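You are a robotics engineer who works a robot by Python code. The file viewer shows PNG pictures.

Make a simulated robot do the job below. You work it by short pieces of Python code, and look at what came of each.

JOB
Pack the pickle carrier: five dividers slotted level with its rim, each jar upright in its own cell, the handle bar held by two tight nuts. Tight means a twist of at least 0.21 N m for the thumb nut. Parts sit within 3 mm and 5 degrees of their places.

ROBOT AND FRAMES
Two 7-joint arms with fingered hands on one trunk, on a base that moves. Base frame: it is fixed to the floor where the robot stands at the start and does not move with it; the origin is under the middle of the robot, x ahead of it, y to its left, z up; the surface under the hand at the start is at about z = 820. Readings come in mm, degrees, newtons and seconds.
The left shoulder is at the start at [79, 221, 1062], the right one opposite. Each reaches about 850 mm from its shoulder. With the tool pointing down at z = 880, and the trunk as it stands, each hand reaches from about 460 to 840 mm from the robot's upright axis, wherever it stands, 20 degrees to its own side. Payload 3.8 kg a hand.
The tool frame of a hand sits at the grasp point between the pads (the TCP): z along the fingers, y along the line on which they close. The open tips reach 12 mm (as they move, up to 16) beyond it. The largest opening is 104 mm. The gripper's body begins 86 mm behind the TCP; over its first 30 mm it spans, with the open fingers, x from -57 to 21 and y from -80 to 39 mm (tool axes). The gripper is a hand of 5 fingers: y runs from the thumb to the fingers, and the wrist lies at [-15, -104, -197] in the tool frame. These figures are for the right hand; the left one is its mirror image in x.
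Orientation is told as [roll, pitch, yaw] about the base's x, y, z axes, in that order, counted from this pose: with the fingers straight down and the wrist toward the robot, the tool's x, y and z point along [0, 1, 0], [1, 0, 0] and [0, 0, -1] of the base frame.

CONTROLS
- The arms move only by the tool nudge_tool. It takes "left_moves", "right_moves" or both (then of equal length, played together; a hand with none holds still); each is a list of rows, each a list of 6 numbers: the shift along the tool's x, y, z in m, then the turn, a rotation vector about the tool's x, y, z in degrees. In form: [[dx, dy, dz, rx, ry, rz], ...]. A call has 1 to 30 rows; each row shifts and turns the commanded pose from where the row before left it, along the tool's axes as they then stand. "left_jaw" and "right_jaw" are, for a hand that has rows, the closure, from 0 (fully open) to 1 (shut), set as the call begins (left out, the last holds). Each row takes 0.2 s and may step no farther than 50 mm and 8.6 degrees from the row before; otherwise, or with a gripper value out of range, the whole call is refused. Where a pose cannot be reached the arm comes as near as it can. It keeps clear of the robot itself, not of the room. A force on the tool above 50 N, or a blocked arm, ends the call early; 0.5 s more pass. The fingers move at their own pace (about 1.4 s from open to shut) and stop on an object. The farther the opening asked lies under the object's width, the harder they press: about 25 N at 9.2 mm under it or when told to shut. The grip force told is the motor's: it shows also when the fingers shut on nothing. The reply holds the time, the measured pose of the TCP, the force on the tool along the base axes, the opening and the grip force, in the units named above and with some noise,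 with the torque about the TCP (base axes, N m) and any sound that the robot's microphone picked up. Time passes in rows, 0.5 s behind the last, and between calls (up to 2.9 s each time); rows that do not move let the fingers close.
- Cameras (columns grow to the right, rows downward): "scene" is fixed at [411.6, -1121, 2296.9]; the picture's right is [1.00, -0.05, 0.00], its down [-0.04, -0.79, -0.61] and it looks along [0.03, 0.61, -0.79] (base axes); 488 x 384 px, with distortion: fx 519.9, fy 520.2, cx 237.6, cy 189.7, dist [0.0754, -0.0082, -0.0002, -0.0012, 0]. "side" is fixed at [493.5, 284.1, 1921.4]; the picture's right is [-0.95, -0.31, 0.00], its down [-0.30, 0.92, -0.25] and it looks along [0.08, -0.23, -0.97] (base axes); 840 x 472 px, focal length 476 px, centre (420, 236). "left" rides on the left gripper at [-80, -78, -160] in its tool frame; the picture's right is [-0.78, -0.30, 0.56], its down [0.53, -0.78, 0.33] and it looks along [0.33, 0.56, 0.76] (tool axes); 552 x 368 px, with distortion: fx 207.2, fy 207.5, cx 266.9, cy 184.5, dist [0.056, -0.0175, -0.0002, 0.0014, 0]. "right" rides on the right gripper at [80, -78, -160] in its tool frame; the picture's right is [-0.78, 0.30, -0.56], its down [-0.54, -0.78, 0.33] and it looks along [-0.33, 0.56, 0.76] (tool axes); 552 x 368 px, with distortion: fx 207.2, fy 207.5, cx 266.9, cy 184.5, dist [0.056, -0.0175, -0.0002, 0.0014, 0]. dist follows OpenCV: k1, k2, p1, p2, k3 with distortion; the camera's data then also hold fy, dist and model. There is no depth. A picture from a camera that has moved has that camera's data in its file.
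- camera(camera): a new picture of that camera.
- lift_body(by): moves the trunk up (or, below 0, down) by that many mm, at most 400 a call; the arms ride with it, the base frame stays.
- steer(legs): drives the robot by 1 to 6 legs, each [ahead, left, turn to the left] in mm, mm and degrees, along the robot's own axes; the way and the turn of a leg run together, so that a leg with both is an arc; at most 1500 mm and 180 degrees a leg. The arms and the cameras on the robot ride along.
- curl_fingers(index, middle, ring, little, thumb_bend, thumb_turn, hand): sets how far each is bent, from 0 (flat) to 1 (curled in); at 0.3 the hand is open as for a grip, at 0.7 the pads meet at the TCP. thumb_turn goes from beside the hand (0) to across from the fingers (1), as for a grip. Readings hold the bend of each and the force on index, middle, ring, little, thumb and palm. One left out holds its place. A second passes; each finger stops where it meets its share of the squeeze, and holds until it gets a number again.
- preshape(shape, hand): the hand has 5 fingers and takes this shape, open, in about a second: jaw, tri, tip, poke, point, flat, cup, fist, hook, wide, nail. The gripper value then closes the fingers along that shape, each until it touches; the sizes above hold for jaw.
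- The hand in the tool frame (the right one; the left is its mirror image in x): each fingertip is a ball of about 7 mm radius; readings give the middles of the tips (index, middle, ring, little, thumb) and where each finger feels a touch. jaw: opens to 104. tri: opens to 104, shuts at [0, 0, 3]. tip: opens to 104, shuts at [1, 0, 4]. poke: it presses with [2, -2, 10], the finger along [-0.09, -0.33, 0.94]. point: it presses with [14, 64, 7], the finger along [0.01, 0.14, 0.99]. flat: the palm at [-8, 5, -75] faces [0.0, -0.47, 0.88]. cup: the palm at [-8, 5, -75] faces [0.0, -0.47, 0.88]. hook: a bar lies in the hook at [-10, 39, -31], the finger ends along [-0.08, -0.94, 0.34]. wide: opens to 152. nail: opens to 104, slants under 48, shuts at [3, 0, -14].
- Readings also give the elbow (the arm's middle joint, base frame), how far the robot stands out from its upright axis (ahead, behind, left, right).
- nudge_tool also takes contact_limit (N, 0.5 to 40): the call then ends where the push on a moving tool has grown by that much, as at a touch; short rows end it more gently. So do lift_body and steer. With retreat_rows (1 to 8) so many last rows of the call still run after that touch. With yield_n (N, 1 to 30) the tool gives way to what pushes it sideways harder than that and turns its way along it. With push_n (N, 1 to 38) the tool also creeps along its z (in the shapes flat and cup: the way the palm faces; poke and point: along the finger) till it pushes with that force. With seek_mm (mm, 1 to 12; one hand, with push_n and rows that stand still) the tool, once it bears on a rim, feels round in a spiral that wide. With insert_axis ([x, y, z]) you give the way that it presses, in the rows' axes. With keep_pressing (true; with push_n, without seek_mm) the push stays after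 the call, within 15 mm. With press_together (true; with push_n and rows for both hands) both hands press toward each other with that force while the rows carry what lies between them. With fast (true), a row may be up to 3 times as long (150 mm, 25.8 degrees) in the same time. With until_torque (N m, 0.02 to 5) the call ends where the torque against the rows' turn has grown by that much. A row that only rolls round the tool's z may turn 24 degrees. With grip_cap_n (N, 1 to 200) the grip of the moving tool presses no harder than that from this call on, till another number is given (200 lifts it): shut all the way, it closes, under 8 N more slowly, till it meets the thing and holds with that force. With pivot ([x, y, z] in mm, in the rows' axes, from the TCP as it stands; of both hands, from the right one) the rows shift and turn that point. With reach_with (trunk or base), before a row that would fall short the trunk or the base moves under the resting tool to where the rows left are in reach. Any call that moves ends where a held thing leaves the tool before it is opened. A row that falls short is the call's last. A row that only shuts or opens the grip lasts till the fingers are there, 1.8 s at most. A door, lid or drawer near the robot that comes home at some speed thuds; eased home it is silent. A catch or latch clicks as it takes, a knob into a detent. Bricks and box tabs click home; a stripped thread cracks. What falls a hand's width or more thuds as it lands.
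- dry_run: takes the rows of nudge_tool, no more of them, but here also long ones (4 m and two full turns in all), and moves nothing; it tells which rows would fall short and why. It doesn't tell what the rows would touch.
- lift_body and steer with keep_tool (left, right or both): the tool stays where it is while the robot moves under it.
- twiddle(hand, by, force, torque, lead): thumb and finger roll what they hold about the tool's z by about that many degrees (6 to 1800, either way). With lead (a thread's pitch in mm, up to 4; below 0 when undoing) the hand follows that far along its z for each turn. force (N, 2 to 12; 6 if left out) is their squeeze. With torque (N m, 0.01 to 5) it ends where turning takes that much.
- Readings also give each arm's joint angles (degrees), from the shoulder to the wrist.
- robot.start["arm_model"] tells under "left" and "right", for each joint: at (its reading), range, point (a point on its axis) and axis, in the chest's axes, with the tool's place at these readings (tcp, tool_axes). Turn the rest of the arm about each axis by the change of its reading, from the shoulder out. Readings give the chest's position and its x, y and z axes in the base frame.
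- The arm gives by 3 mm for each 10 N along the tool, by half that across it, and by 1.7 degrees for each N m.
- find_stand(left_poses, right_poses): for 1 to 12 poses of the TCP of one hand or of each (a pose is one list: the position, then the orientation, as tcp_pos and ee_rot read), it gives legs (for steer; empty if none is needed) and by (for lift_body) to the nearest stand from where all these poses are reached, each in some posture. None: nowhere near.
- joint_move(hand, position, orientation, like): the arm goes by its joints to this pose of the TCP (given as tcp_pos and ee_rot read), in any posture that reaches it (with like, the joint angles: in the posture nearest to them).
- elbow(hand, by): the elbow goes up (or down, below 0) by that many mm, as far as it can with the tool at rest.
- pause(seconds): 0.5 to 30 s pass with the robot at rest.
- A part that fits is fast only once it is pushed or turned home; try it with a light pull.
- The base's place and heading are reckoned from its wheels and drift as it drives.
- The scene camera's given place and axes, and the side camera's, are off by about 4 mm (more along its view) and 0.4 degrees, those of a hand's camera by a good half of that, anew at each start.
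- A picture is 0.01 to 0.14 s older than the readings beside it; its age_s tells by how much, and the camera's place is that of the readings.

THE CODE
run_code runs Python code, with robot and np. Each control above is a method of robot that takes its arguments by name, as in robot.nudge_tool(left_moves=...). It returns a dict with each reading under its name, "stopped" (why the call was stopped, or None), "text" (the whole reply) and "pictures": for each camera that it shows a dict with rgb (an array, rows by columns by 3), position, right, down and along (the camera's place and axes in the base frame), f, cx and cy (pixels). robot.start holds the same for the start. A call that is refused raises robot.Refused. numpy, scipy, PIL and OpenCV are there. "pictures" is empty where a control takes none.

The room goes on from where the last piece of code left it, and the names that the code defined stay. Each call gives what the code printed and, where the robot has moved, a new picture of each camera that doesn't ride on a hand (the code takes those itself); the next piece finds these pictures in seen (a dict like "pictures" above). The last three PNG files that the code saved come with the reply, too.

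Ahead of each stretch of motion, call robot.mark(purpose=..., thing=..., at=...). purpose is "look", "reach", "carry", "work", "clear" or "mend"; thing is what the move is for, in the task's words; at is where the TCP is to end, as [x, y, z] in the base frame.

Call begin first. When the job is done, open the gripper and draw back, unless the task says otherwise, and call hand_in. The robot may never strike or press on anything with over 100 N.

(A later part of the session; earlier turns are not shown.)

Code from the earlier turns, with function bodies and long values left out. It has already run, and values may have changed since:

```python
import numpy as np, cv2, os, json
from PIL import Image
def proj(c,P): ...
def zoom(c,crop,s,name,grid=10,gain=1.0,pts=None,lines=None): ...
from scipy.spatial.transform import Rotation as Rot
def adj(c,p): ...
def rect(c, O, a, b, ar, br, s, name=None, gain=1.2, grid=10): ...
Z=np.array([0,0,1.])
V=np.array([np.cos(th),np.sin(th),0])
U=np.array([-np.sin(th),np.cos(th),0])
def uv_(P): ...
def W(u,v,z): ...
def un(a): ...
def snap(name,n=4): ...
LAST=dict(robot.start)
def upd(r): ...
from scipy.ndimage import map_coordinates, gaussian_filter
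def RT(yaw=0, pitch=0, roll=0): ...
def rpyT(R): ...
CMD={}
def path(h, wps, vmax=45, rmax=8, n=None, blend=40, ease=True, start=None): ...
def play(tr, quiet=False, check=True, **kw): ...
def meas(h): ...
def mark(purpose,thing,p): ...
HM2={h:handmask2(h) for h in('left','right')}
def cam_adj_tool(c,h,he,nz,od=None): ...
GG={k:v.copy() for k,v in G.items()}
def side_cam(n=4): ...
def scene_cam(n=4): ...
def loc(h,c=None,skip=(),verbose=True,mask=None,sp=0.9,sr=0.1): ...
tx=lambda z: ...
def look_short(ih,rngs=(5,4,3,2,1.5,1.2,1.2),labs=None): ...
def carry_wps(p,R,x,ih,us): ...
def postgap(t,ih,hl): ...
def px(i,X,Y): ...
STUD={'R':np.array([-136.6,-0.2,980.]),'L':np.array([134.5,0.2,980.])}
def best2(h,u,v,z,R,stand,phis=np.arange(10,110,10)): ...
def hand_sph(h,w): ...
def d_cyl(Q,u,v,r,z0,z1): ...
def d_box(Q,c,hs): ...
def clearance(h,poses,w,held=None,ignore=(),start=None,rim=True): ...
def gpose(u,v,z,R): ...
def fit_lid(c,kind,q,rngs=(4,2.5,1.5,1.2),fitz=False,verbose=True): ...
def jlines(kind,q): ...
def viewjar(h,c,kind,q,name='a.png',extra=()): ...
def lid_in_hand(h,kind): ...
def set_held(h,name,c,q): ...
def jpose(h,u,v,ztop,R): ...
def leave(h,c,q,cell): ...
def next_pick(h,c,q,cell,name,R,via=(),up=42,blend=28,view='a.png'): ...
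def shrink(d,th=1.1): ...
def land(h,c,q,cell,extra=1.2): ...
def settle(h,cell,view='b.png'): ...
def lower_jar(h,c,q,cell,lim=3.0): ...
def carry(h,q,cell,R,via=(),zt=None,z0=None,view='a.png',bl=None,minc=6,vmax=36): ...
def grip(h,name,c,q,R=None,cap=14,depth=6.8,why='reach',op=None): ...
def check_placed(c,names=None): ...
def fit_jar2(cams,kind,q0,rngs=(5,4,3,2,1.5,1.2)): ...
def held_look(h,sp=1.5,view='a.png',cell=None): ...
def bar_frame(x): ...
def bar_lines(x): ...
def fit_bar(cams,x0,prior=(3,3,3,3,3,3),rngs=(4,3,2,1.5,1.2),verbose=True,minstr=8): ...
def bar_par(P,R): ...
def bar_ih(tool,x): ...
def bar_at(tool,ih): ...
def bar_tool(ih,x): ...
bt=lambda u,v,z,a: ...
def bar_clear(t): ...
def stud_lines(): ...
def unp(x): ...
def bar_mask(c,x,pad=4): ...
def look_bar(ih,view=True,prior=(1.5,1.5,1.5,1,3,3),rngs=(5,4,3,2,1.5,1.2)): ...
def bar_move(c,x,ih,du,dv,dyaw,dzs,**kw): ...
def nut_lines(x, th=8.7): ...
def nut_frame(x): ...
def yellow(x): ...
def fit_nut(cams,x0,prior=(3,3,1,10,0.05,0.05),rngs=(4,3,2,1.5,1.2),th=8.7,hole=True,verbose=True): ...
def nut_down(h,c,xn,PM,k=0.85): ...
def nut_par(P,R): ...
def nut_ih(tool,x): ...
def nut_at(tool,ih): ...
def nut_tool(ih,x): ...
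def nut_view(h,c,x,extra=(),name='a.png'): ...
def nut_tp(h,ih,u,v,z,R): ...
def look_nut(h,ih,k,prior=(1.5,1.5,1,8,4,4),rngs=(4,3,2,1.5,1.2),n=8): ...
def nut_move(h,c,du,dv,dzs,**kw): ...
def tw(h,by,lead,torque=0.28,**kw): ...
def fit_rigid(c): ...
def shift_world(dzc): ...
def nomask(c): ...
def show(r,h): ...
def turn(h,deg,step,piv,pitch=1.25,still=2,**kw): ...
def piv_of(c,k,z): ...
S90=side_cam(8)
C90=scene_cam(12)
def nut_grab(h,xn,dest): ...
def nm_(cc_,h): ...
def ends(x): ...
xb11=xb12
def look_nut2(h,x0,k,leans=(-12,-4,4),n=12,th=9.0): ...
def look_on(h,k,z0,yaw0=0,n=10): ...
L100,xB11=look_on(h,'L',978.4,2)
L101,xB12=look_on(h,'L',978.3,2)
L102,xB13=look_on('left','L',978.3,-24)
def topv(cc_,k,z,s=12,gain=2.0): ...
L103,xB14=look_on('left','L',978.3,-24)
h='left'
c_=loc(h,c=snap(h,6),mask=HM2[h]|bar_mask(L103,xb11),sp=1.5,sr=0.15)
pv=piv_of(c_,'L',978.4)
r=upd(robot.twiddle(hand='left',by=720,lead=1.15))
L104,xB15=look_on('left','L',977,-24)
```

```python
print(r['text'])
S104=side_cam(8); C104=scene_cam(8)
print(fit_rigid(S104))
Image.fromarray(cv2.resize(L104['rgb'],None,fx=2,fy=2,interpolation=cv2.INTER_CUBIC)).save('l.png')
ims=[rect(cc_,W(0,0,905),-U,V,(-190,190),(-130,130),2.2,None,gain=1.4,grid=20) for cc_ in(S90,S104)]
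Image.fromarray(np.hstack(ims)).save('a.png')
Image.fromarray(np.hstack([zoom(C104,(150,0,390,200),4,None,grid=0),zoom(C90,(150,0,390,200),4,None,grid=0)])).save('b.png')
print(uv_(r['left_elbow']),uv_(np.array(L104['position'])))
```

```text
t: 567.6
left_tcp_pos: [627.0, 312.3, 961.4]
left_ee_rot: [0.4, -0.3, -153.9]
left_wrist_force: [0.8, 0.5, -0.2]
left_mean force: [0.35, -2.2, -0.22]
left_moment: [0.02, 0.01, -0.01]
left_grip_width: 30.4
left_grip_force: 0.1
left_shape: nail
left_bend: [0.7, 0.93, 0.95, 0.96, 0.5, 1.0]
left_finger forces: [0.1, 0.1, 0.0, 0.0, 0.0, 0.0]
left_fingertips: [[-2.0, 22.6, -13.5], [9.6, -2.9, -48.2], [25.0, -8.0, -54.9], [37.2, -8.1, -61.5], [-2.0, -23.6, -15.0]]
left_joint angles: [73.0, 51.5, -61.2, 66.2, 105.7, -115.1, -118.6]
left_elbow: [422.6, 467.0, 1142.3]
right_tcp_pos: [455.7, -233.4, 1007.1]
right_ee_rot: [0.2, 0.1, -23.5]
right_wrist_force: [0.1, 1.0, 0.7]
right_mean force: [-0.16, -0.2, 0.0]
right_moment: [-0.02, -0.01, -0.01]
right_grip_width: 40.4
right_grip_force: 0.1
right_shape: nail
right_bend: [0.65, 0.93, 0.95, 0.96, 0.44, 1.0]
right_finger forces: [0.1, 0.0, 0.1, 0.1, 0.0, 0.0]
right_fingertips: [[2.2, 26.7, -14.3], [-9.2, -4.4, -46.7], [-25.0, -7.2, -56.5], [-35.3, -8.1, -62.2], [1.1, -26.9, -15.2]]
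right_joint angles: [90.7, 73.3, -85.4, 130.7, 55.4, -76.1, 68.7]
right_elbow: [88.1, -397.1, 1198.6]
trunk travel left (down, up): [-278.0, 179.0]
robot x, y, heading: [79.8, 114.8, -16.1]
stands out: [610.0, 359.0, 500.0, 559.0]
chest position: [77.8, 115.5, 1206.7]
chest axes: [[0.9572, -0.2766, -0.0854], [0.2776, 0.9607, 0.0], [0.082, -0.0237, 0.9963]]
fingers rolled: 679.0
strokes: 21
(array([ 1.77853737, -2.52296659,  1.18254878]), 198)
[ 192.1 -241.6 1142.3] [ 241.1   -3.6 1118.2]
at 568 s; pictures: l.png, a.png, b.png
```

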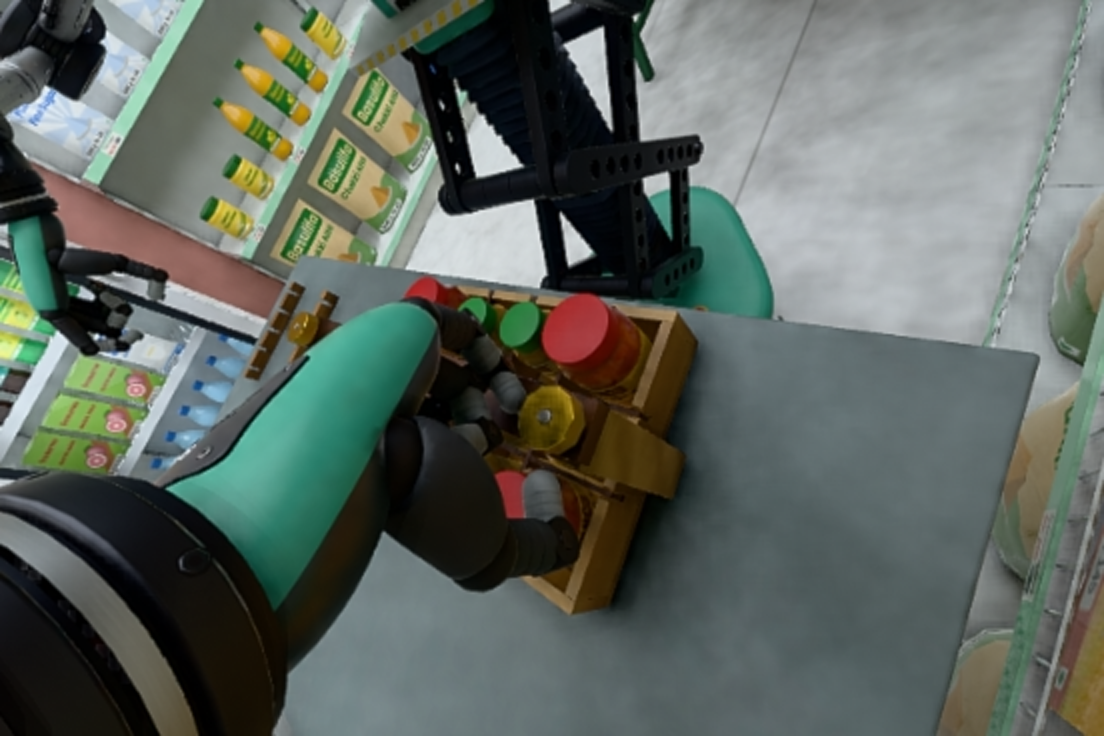

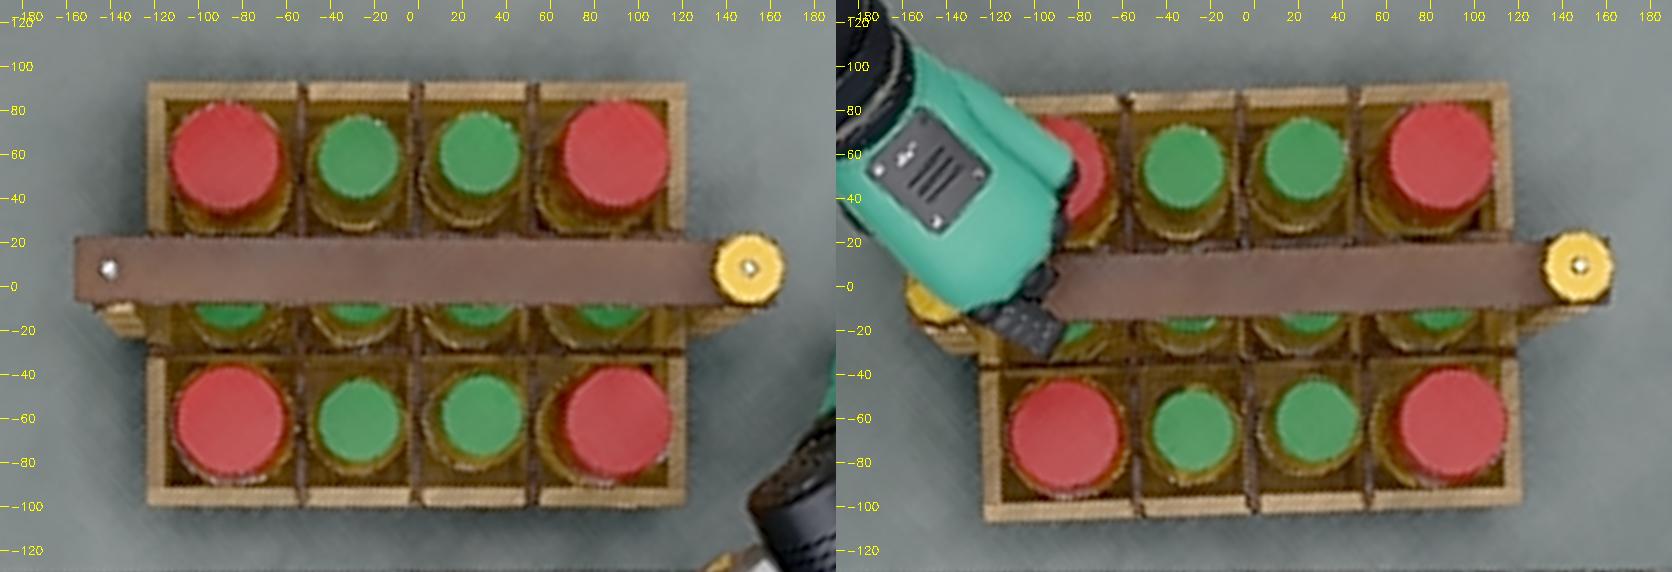

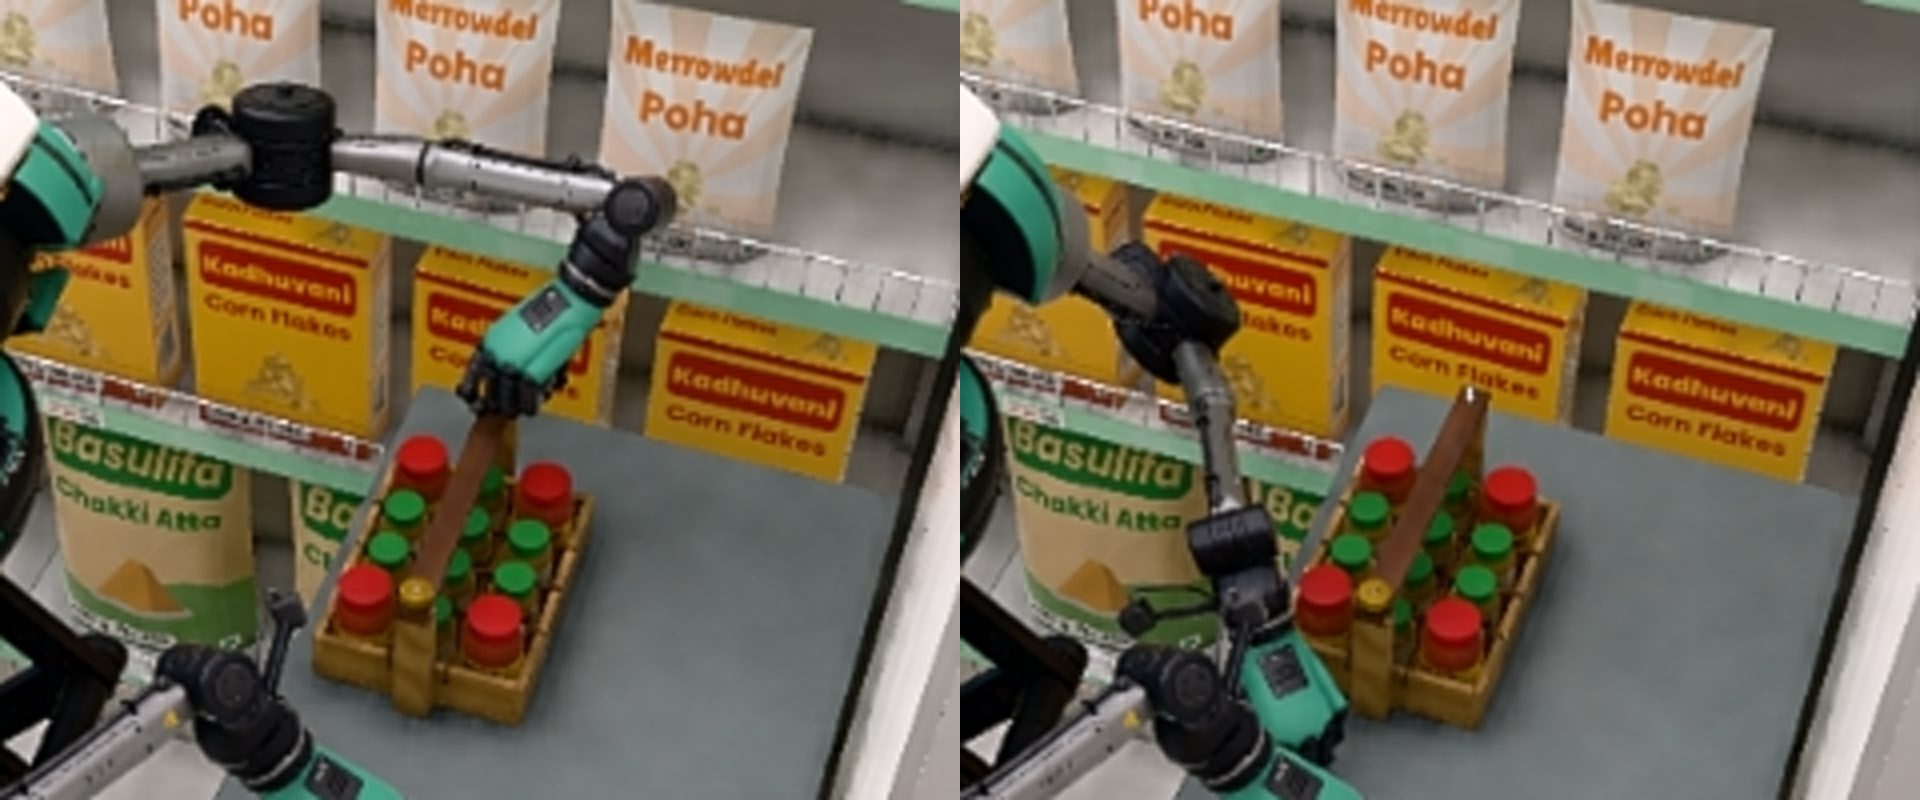

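```python
def refit_world(init=None,n=8,its=4):
    raw=snap('side',n); tot=np.zeros(3)
    if init is not None: shift_world(np.array(init,float)); tot+=init
    for i in range(its):
        z,k=fit_rigid(adj(raw,GG['S'])); shift_world(z); tot+=z; print(np.round(z,2),k)
    print('total',np.round(tot,2)); return adj(raw,GG['S'])
GG_104={k:np.array(v).copy() for k,v in GG.items()}
S105=refit_world([1.5,-4.5,2.2])
img=rect(S105,W(0,0,905),-U,V,(-190,190),(-130,130),3,None,gain=1.4,grid=20); Image.fromarray(img).save('b.png')
xb_=fit_bar([S105],xb11,prior=(2,3,.01,2,.01,.01)); print(ends(xb_))
L105,xB16=look_on('left','L',977,0)
L105=L105; print(uv_(L105['tool'][0]))
```

```text
[ 1.13  1.05 -0.26] 284
[-0.05  0.02 -0.01] 285
[-0.  0. -0.] 286
[-0.  0. -0.] 286
total [ 2.58 -3.43  1.93]
bar [ -1.41  -0.84 963.     0.11  -0.24   0.33] sd [0.35 0.16 0.01 0.13 0.01 0.01] [[40, 41, 4, 6, 12, 7]]
('L', array([134.3,  -0.6, 962.4]), 'R', array([-137.1,   -1.1,  963.6]))
left n 68 nz [-0.39  1.87  0.58 -0.01  0.05 -0.11] true tcp [126.2  12.5 961.2] [   0.38   -0.33 -133.  ] cmd [127.    5.8 960.6] [   0.4    -0.28 -131.37] true-cmd [-0.8  6.8  0.6]
nut [[134.5, 0.3, 977.0, 10.9, 0.1, -0.2], [134.5, 0.3, 977.1, 12.1, -0.0, -0.3], [134.5, 0.3, 977.0, 16.4, 0.3, -0.2]]
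tips - nut top [[-23.3, -4.6, -2.2], [10.5, 26.9, -1.0]]
[126.2  12.5 961.2]
at 568 s; pictures: b.png, a.png
```

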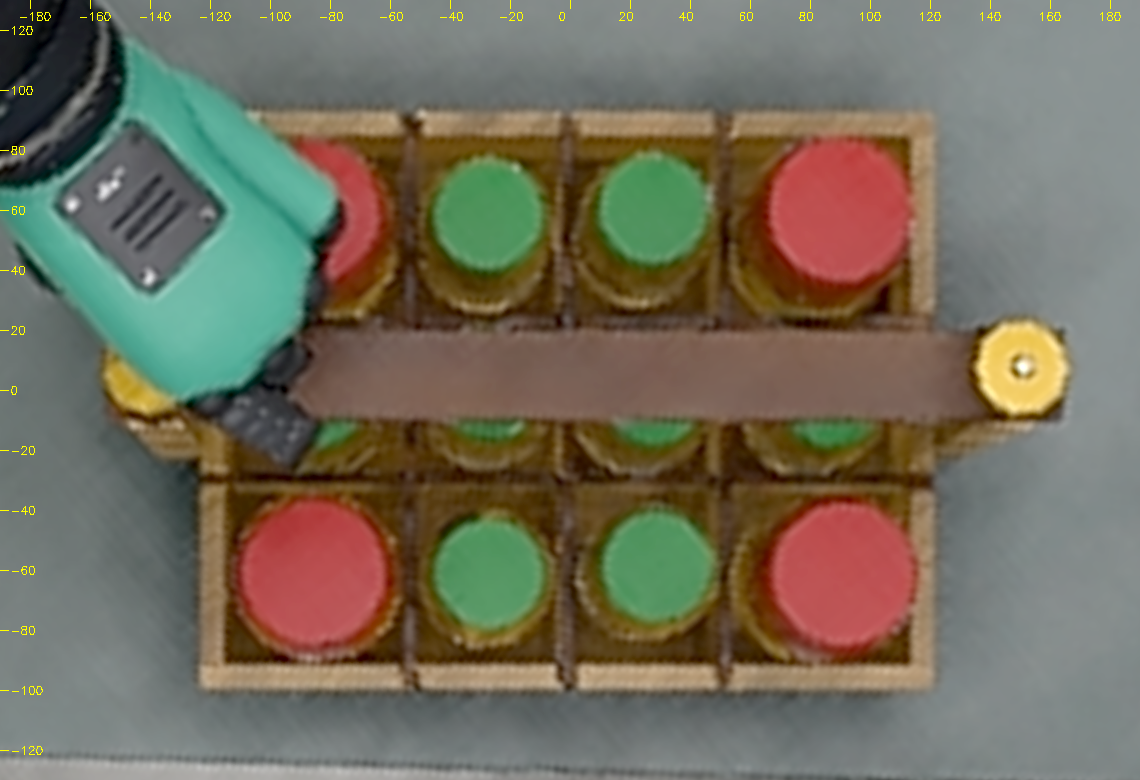

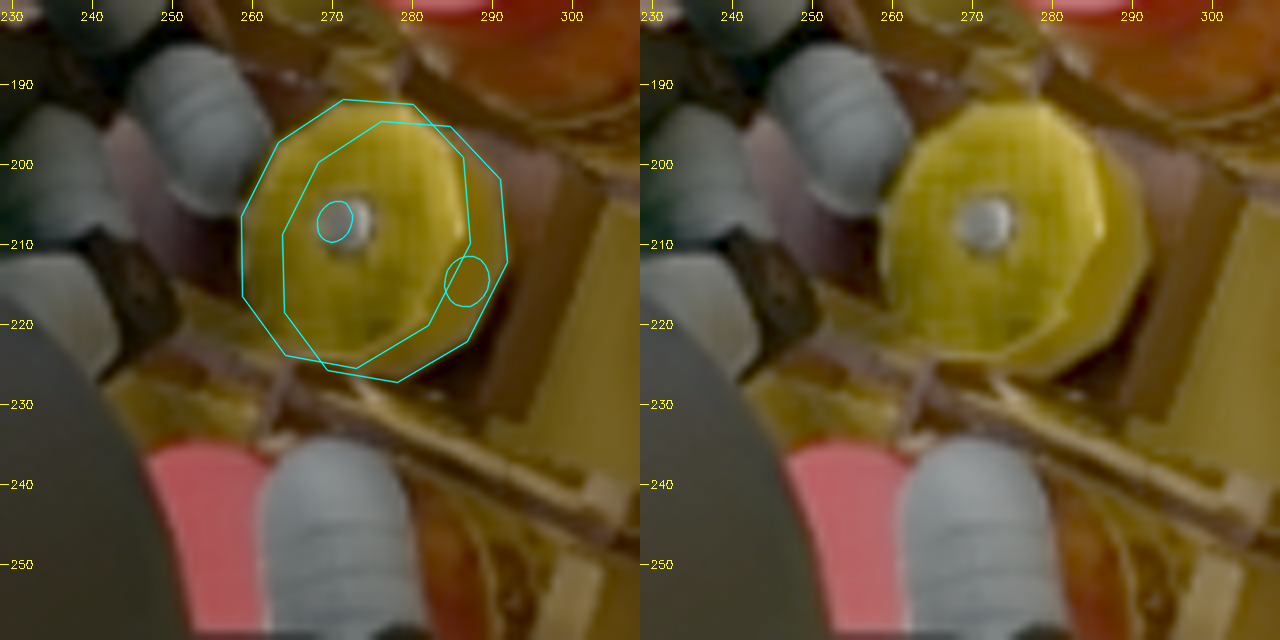

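```python
Lb=snap('left',24); c0=cam_adj_tool(Lb,'left',GG['left'],np.zeros(6),GG['od']); Lb=loc('left',c=Lb,mask=HM2['left']|bar_mask(c0,xb11),sp=1.5,sr=0.15)
xb11=np.r_[-1.2,-0.6,963,0.1,0,0]
q=proj(Lb,[W(-136.6,0,970)])[0]; print(q); x0,y0=int(q[0])-20,int(q[1])-20
a=zoom(Lb,(x0,y0,x0+40,y0+40),16,None,gain=1.7,lines=bar_lines(xb11)+nut_lines(np.r_[STUD['R'][:2],977.5,0,0,0],10)[:2]); b=zoom(Lb,(x0,y0,x0+40,y0+40),16,None,gain=1.9); Image.fromarray(np.hstack([a,b])).save('b.png')
a=zoom(Lb,(250,180,320,250),10,None,gain=1.7,lines=bar_lines(xb11)+stud_lines()); b=zoom(Lb,(250,180,320,250),10,None,gain=1.9); Image.fromarray(np.hstack([a,b])).save('a.png')
Image.fromarray(rect(Lb,W(149.3,0,0),V,Z,(-35,35),(925,1010),10,None,gain=1.9,grid=5)).save('c.png')
```

```text
left n 67 nz [-0.4   1.87  0.57 -0.01  0.05 -0.11] true tcp [126.2  12.5 961.2] [   0.38   -0.33 -133.  ] cmd [127.    5.8 960.6] [   0.4    -0.28 -131.37] true-cmd [-0.8  6.7  0.6]
[152.99881498 164.86991704]
at 568 s; pictures: b.png, a.png, c.png
```

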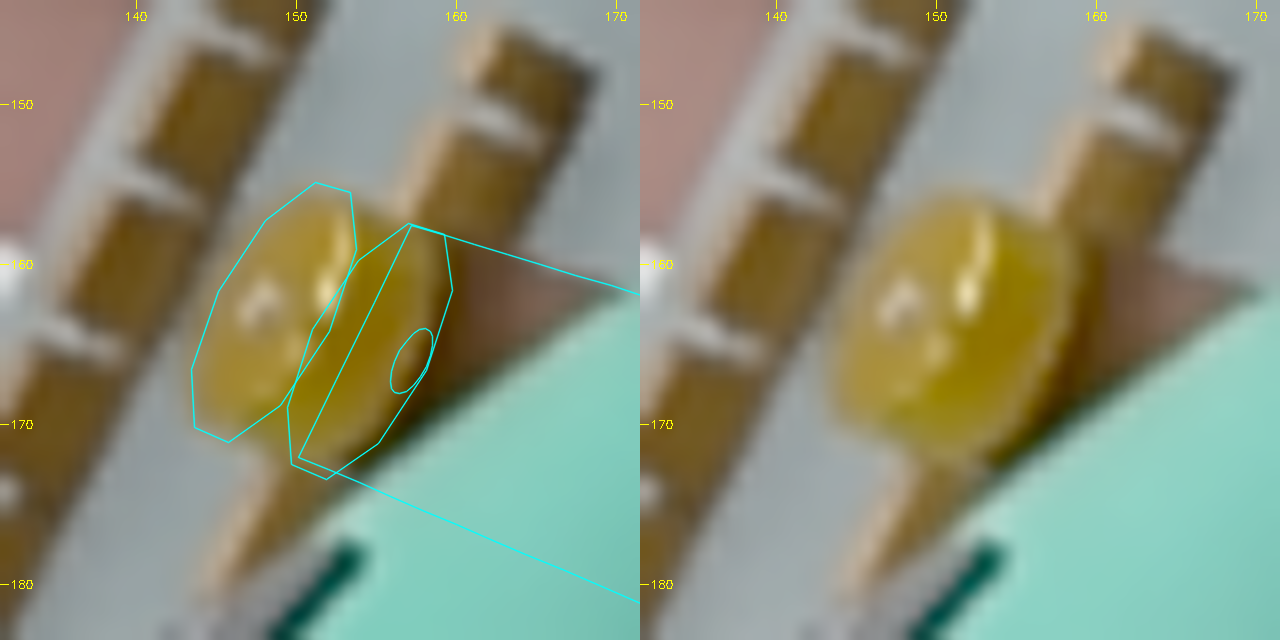

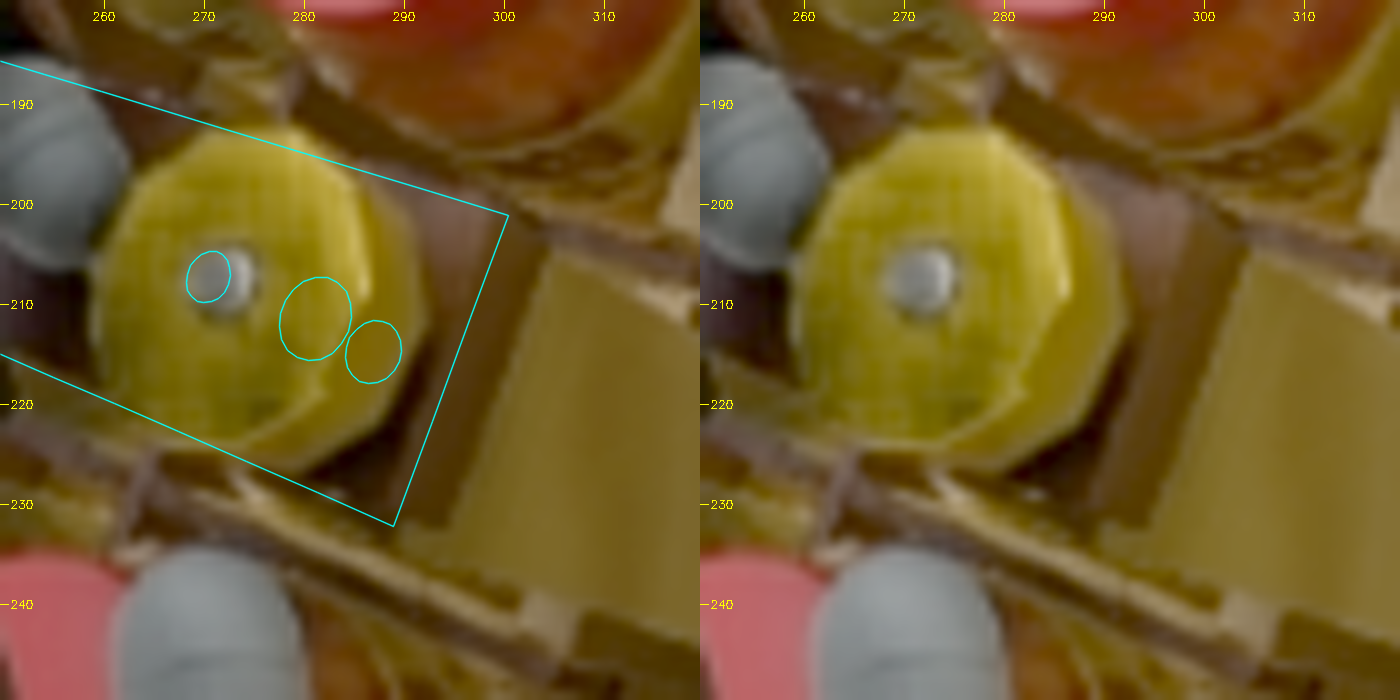

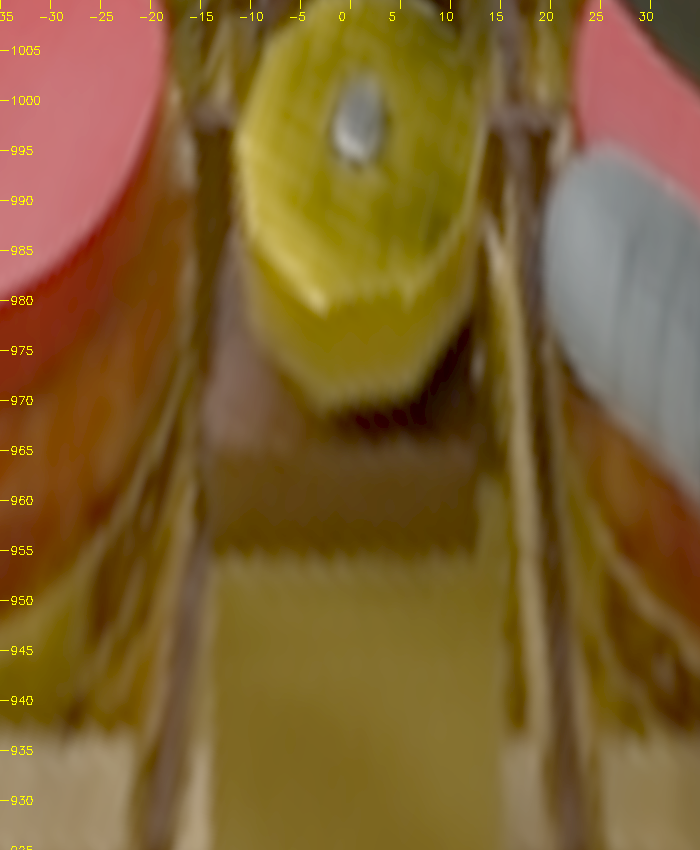

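```python
h='left'
NC={'left':np.array([-3.5,-0.9]),'right':np.array([2.9,-0.9])}   # nut axis in the tool frame
def around(h,k,yaw,z,off=(0,0)):
    R=RT(yaw); p=W(STUD[k][0]+off[0],STUD[k][1]+off[1],z)-R@np.r_[NC[h],0]; return (p,R)
def wind(h,k,c,yaw1,z1,step=8.4,off=(0,0)):
    p0,R0=c['tool']; y0=rpyT(R0)[2]; n=max(3,int(np.ceil(abs(yaw1-y0)/step))); e0=p0-around(h,k,y0,p0[2],off)[0]; Rt=RT(y0).T@R0
    out=[]
    for i in range(1,n+1):
        t=i/n; s=min(1,i/3); p,R=around(h,k,y0+(yaw1-y0)*t,p0[2]+(z1-p0[2])*t,off)
        out.append((p+e0*(1-s),R@Rot.from_rotvec((1-t)*Rot.from_matrix(Rt).as_rotvec()).as_matrix()))
    return out
CMD[h]=list(Lb['tool']); tr=wind(h,'L',Lb,48,961.2)
print(len(tr),[uv_(t[0]).tolist() for t in tr[:4]],uv_(tr[-1][0]))
mark('mend','second thumb nut',tr[-1][0])
r=play({h:tr},left_jaw=0.625)
L106,xB17=look_on('left','L',977.5,36)
```

```text
22 [[128.3, 9.5, 961.2], [130.4, 6.4, 961.2], [132.5, 3.2, 961.2], [133.0, 3.5, 961.2]] [137.5  -1.8 961.2]
left t 572.6 tcp [136.8  -8.1 963. ] cmd [137.5  -1.8 961.2] rot [ 0.2 -0.1 49.7] F [0.3, -1.0, -0.9] M [-0.01, 0.02, 0.03] w 39.3 g 0.1 ff [0.1, 0.0, 0.0, 0.0, 0.0, 0.0] 
   q [58.2, 77.5, -58.5, 124.2, 44.2, -89.3, 88.0] elbow [ 245.8 -363.5 1163.5] stopped None
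   extra {"left joints allow a turn about the tool's z of": [240.0, -90.0]}
left n 92 nz [-0.18  0.56 -0.64 -0.05 -0.02 -0.06] true tcp [135.3   2.1 961.5] [ 0.08 -0.11 48.09] cmd [137.5  -1.8 961.2] [ 0.  0. 48.] true-cmd [-2.2  3.9  0.3]
nut [[134.6, 0.4, 976.6, 27.4, -0.0, -0.1], [134.5, 0.3, 976.0, 52.1, -0.0, -0.1], [134.5, 0.2, 976.1, 58.4, 0.0, 0.0]]
tips - nut top [[20.6, 21.3, -1.9], [-20.9, -16.1, -0.1]]
at 573 s; pictures: scene, side, a.png
```

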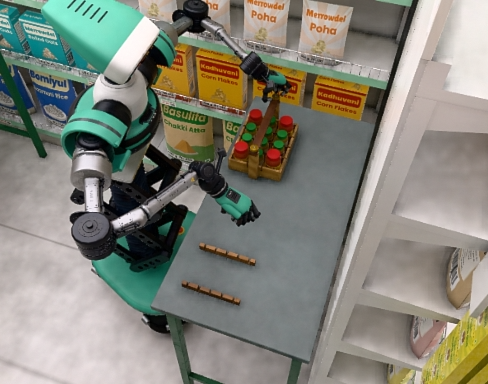

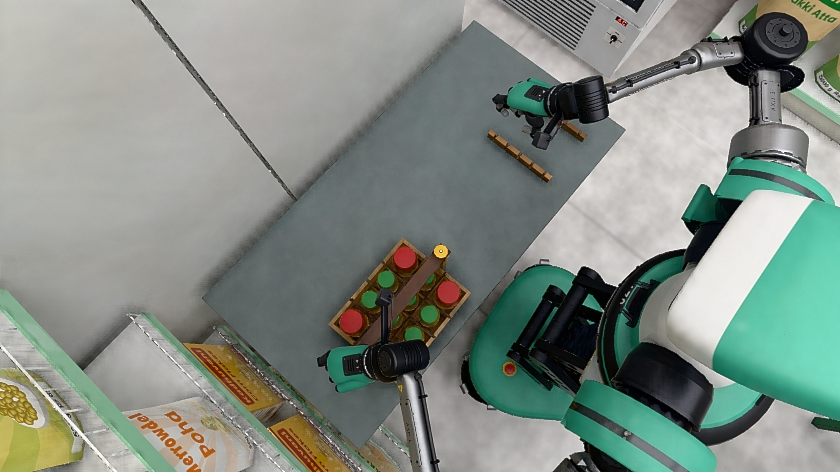

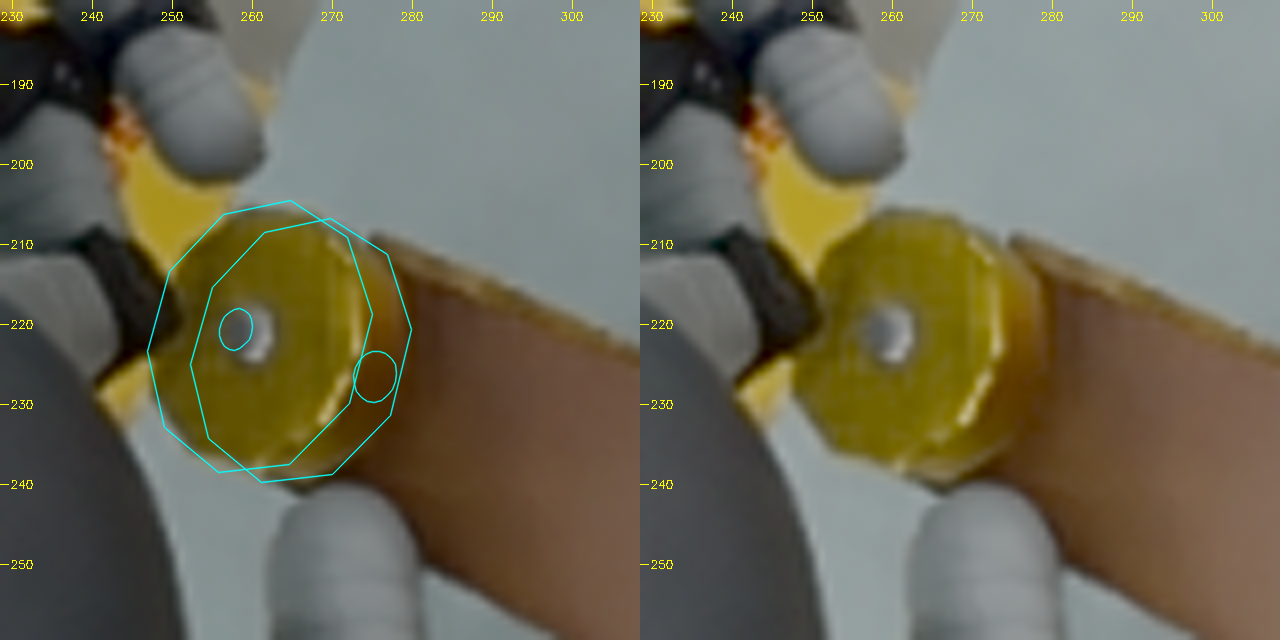

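```python
def nut_yaw(c,k,z):
    f=gaussian_filter(c['rgb'].astype(np.float32),(0.4,0.4,0)); from scipy.ndimage import map_coordinates as mc
    smp=lambda q:np.stack([mc(f[...,i],[q[:,1],q[:,0]],order=1) for i in range(3)],1)
    kk=np.repeat(np.arange(10),7); s=np.tile(np.linspace(-4.2,4.2,7),10); best=[]
    for y in np.arange(0,36,1.5):
        sc=[]
        for dz in(-.5,0,.5):
          for rr in(13.7,14.1):
            P,R=nut_frame(np.r_[STUD[k][:2],z+dz,y,0,0]); a=np.radians(kk*36); N=np.c_[np.sin(a),np.cos(a),0*a]; T=np.c_[np.cos(a),-np.sin(a),0*a]
            vd=un(R.T@(np.array(c['position'])-P)); fr=N@vd; LP=N*rr+T*s[:,None]; LP[fr>0,2]=-9
            A=smp(proj(c,(LP+N*0.6)@R.T+P)); B=smp(proj(c,(LP-N*0.6)@R.T+P)); yl=lambda X:(X[:,1]-X[:,2])/(X.sum(1)+30)
            sc.append(np.sum(np.clip(yl(B)-yl(A),0,None)**2))
        best.append(max(sc))
    best=np.array(best); ph=np.angle(np.sum(best*np.exp(1j*np.radians(np.arange(0,36,1.5)*10))))
    return float(np.degrees(ph)/10%36), float((best.max()-best.min())/best.mean())
for nm,z in(('L98',980.7),('L99',978.4),('L100',978.4),('L101',978.4),('L102',978.4),('L103',978.4),('L106',976.1)): print(nm,np.round(nut_yaw(globals()[nm],'L',z),2))
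print('Lb',nut_yaw(Lb,'L',977))
def nut_in_tool(c,k,z): return piv_of(c,k,z)
print(nut_in_tool(L106,'L',976.1))
```

```text
L98 [28.33  0.45]
L99 [26.11  0.17]
L100 [13.02  0.24]
L101 [11.88  0.15]
L102 [19.38  0.28]
L103 [18.23  0.35]
L106 [13.9   0.16]
Lb (15.571413926102588, 0.2287781834602356)
[  0.89463755  -1.88434958 -14.58156228]
at 573 s; pictures: none, as the robot has not moved
```

```python
def see(h,k,z,n=10,pic=True):
    raw=snap(h,n); c0=cam_adj_tool(raw,h,GG[h],np.zeros(6),GG['od']); c=loc(h,c=raw,mask=HM2[h]|bar_mask(c0,xb11),sp=1.5,sr=0.15,verbose=False)
    y,q=nut_yaw(c,k,z); x=fit_nut([c],np.r_[STUD[k][:2],z,y,0,0],prior=(.4,.4,3,4,1,1),hole=False,verbose=False)
    p,R=c['tool']; pv=R.T@(W(*x[:3])-p)
    print(h,'tcp',uv_(p),'yaw',round(rpyT(R)[2],1),'| nut',np.round(x[:4],1),'yaw est',round(y,1),round(q,2),'| nut top in tool',np.round(pv,1))
    if pic:
        cr=(225,180,305,260) if h=='right' else (229,180,309,260)
        a=zoom(c,cr,7,None,gain=1.6,lines=nut_lines(x)[:2]+stud_lines()); b=zoom(c,cr,7,None,gain=1.9); Image.fromarray(np.hstack([a,b])).save('a.png')
    return c,x,pv
def shift_rows(d,fr=(.7,.3)): return [[float(d[0]*f/1000),float(d[1]*f/1000),float(d[2]*f/1000),0,0,0] for f in fr]
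h='left'
mark('work','second thumb nut',around(h,'L',-60,959.5)[0])
r=upd(robot.nudge_tool(left_moves=shift_rows([4.2*.8,-1.0*.8,1.5],(.5,.35,.15)),left_jaw=0.69))
L107,xB18,pv=see(h,'L',976.1)
```

```text
left tcp [137.4  -1.4 958.5] yaw 48.0 | nut [134.5   0.  976.    8.1] yaw est 9.8 0.23 | nut top in tool [ -3.   -1.1 -17.5]
at 574 s; pictures: scene, side, a.png
```

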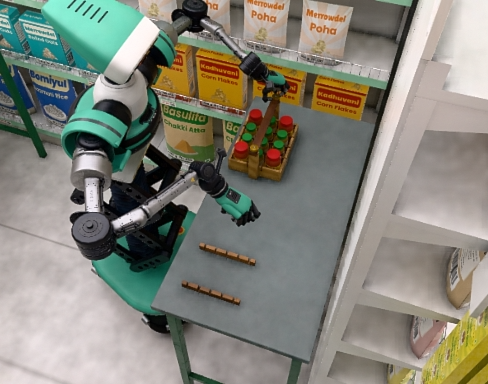

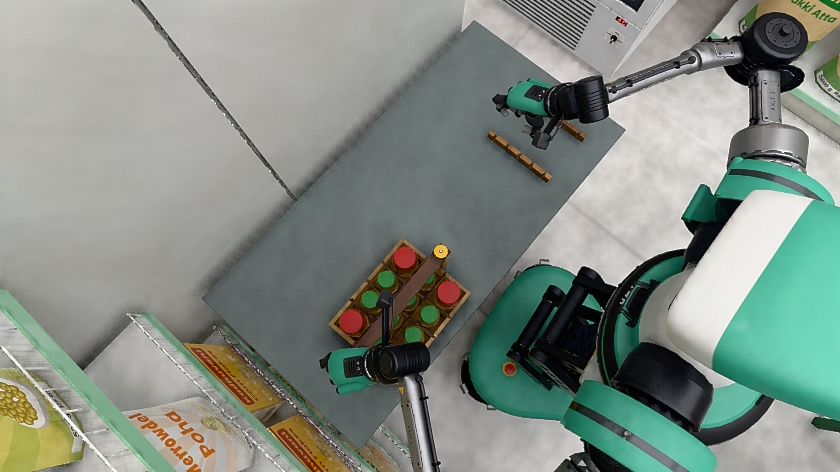

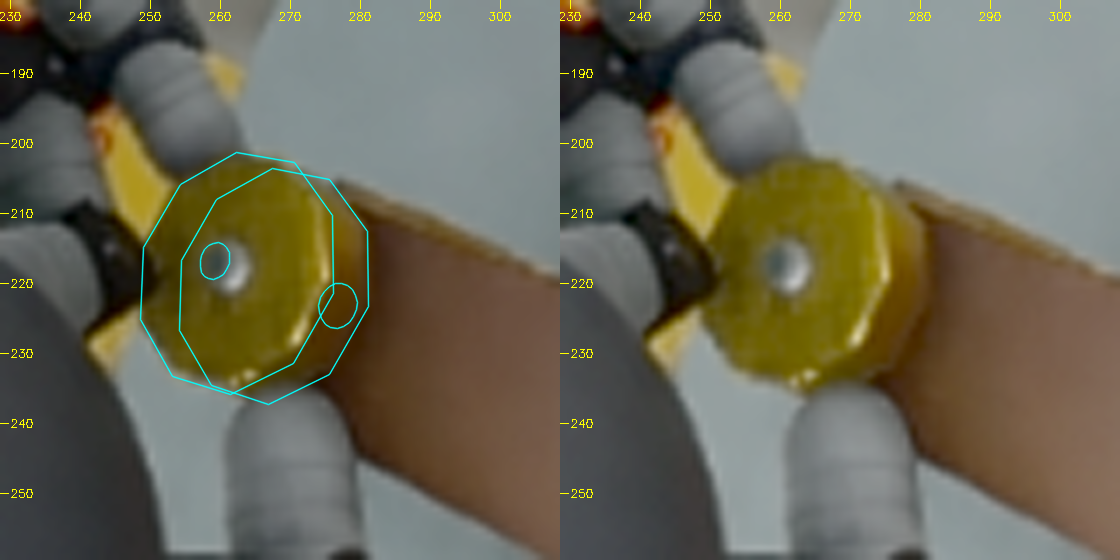

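```python
print(LAST['left_finger forces'],LAST['left_wrist_force'])
r=upd(robot.nudge_tool(left_moves=[[0,0,-0.0008,0,0,0]]))
r=upd(robot.nudge_tool(left_moves=[[0,0,0,0,0,0]],left_jaw=1.0,grip_cap_n=10)); show(r,h)
L108,xB19,pv=see(h,'L',976.1)
```

```text
[0.0, 0.1, 0.0, 0.0, 1.0, 0.1] [0.8, 0.7, 0.6]
t 575.5 rot [0.3, -0.2, 27.2] F [2.6, 1.3, 0.8] [0.54, 0.5, -0.07] M [0.02, 0.0, 0.09] w 26.5 g 9.9 ff [9.5, 0.0, 0.0, 0.1, 7.0, 0.0] 
  tips [-1.4, 21.3, -12.4] [-1.8, -20.6, -15.7] touch [[-6.2, 16.7, -6.3], None, None, None, [-1.6, -15.2, -16.6]] stopped stopped in row 1 (left hand): the held thing left the tool; the commanded pose is now the measured one {"left joints allow a turn about the tool's z of": [240.0, -90.0], 'stopped in row 1 (left hand)': 'the held thing left the tool; the commanded pose is now the measured one'}
left tcp [138.2  -1.1 959.1] yaw 48.2 | nut [134.6  -0.  975.9   7.3] yaw est 7.8 0.27 | nut top in tool [ -3.2  -2.  -16.8]
at 581 s; pictures: scene, side, a.png
```

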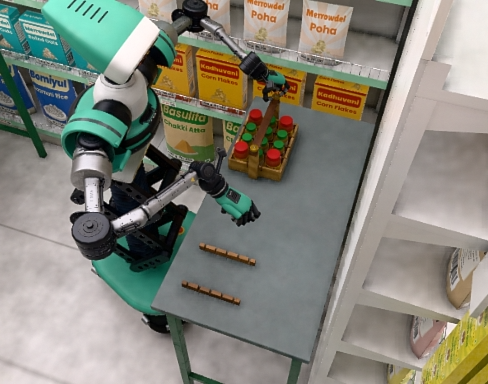

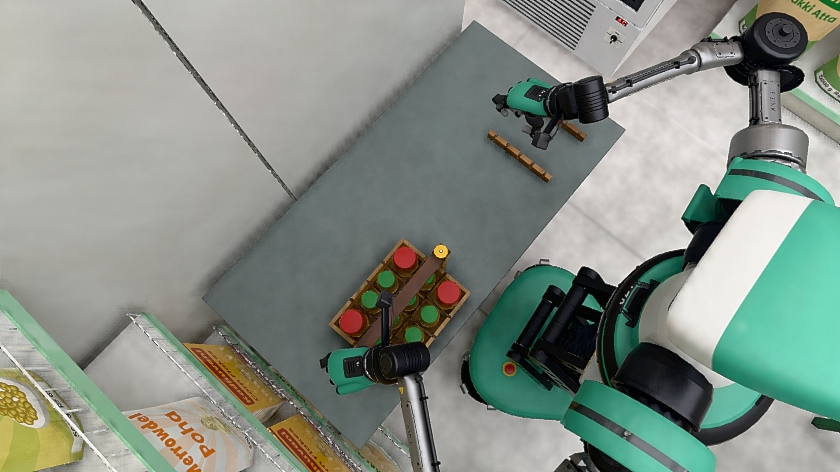

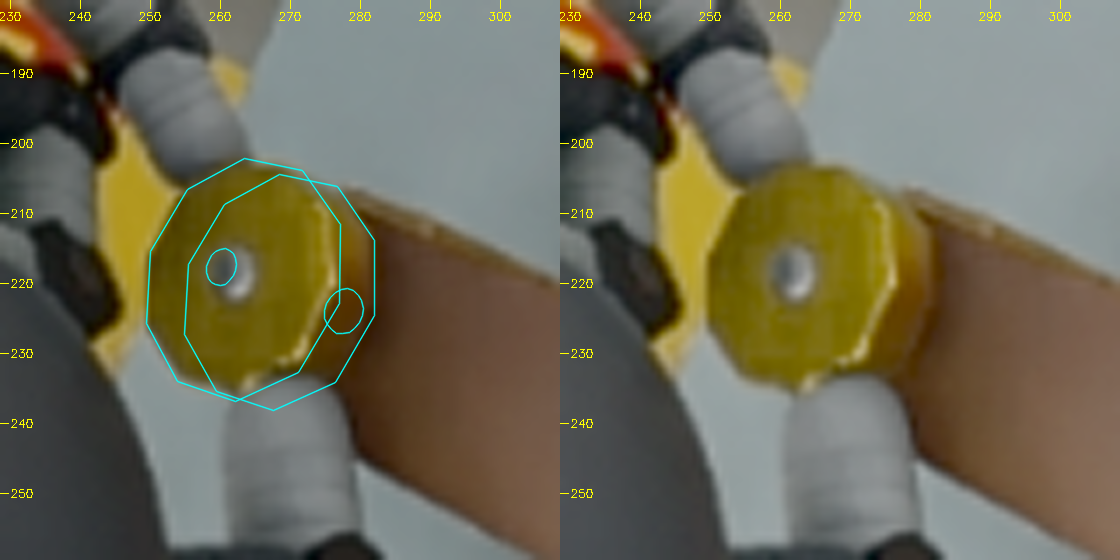

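```python
h='left'
NC={'left':np.array([-0.2,0.4]),'right':np.array([0.2,0.4])}
CMD[h]=list(L108['tool']); p0,R0=CMD[h]
pe,Re=around(h,'L',43.5,976.9)
mark('mend','second thumb nut',pe)
r=play({h:[(p0,R0),(p0,R0)]+path(h,[(p0+[0,0,14],R0),(pe+[0,0,13],Re)],vmax=16,blend=5)},quiet=True,left_jaw=0.62); show(r,h)
r=upd(robot.preshape(shape='tri',hand='left')); print(r['left_fingertips'],r['left_finger forces'])
L109,xB20,pv=see(h,'L',976)
Image.fromarray(cv2.resize(L109['rgb'],None,fx=2,fy=2,interpolation=cv2.INTER_CUBIC)).save('l.png')
print(fit_rigid(side_cam(6)))
```

```text
t 583.9 rot [0.3, -0.2, 22.5] F [-1.1, -0.3, 0.3] None M [-0.05, 0.01, 0.02] w 39.9 g 0.0 ff [0.0, 0.0, 0.1, 0.0, 0.0, 0.0] 
  tips [-0.8, 27.0, -13.5] [-1.3, -26.6, -14.5] touch None stopped None {"left joints allow a turn about the tool's z of": [230.0, -100.0]}
[[-7.8, 56.1, 3.2], [9.1, 56.0, 3.7], [25.3, -6.8, -56.1], [36.4, -8.3, -61.8], [-1.3, -59.1, 2.2]] [0.1, 0.0, 0.0, 0.1, 0.0, 0.0]
left tcp [134.1   0.1 991.1] yaw 43.4 | nut [134.6   0.1 976.5  16.8] yaw est 19.6 0.07 | nut top in tool [ 0.3  0.3 14.5]
(array([ 0.0584599 , -0.02610867,  0.01718029]), 267)
at 595 s; pictures: scene, side, a.png, l.png
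```

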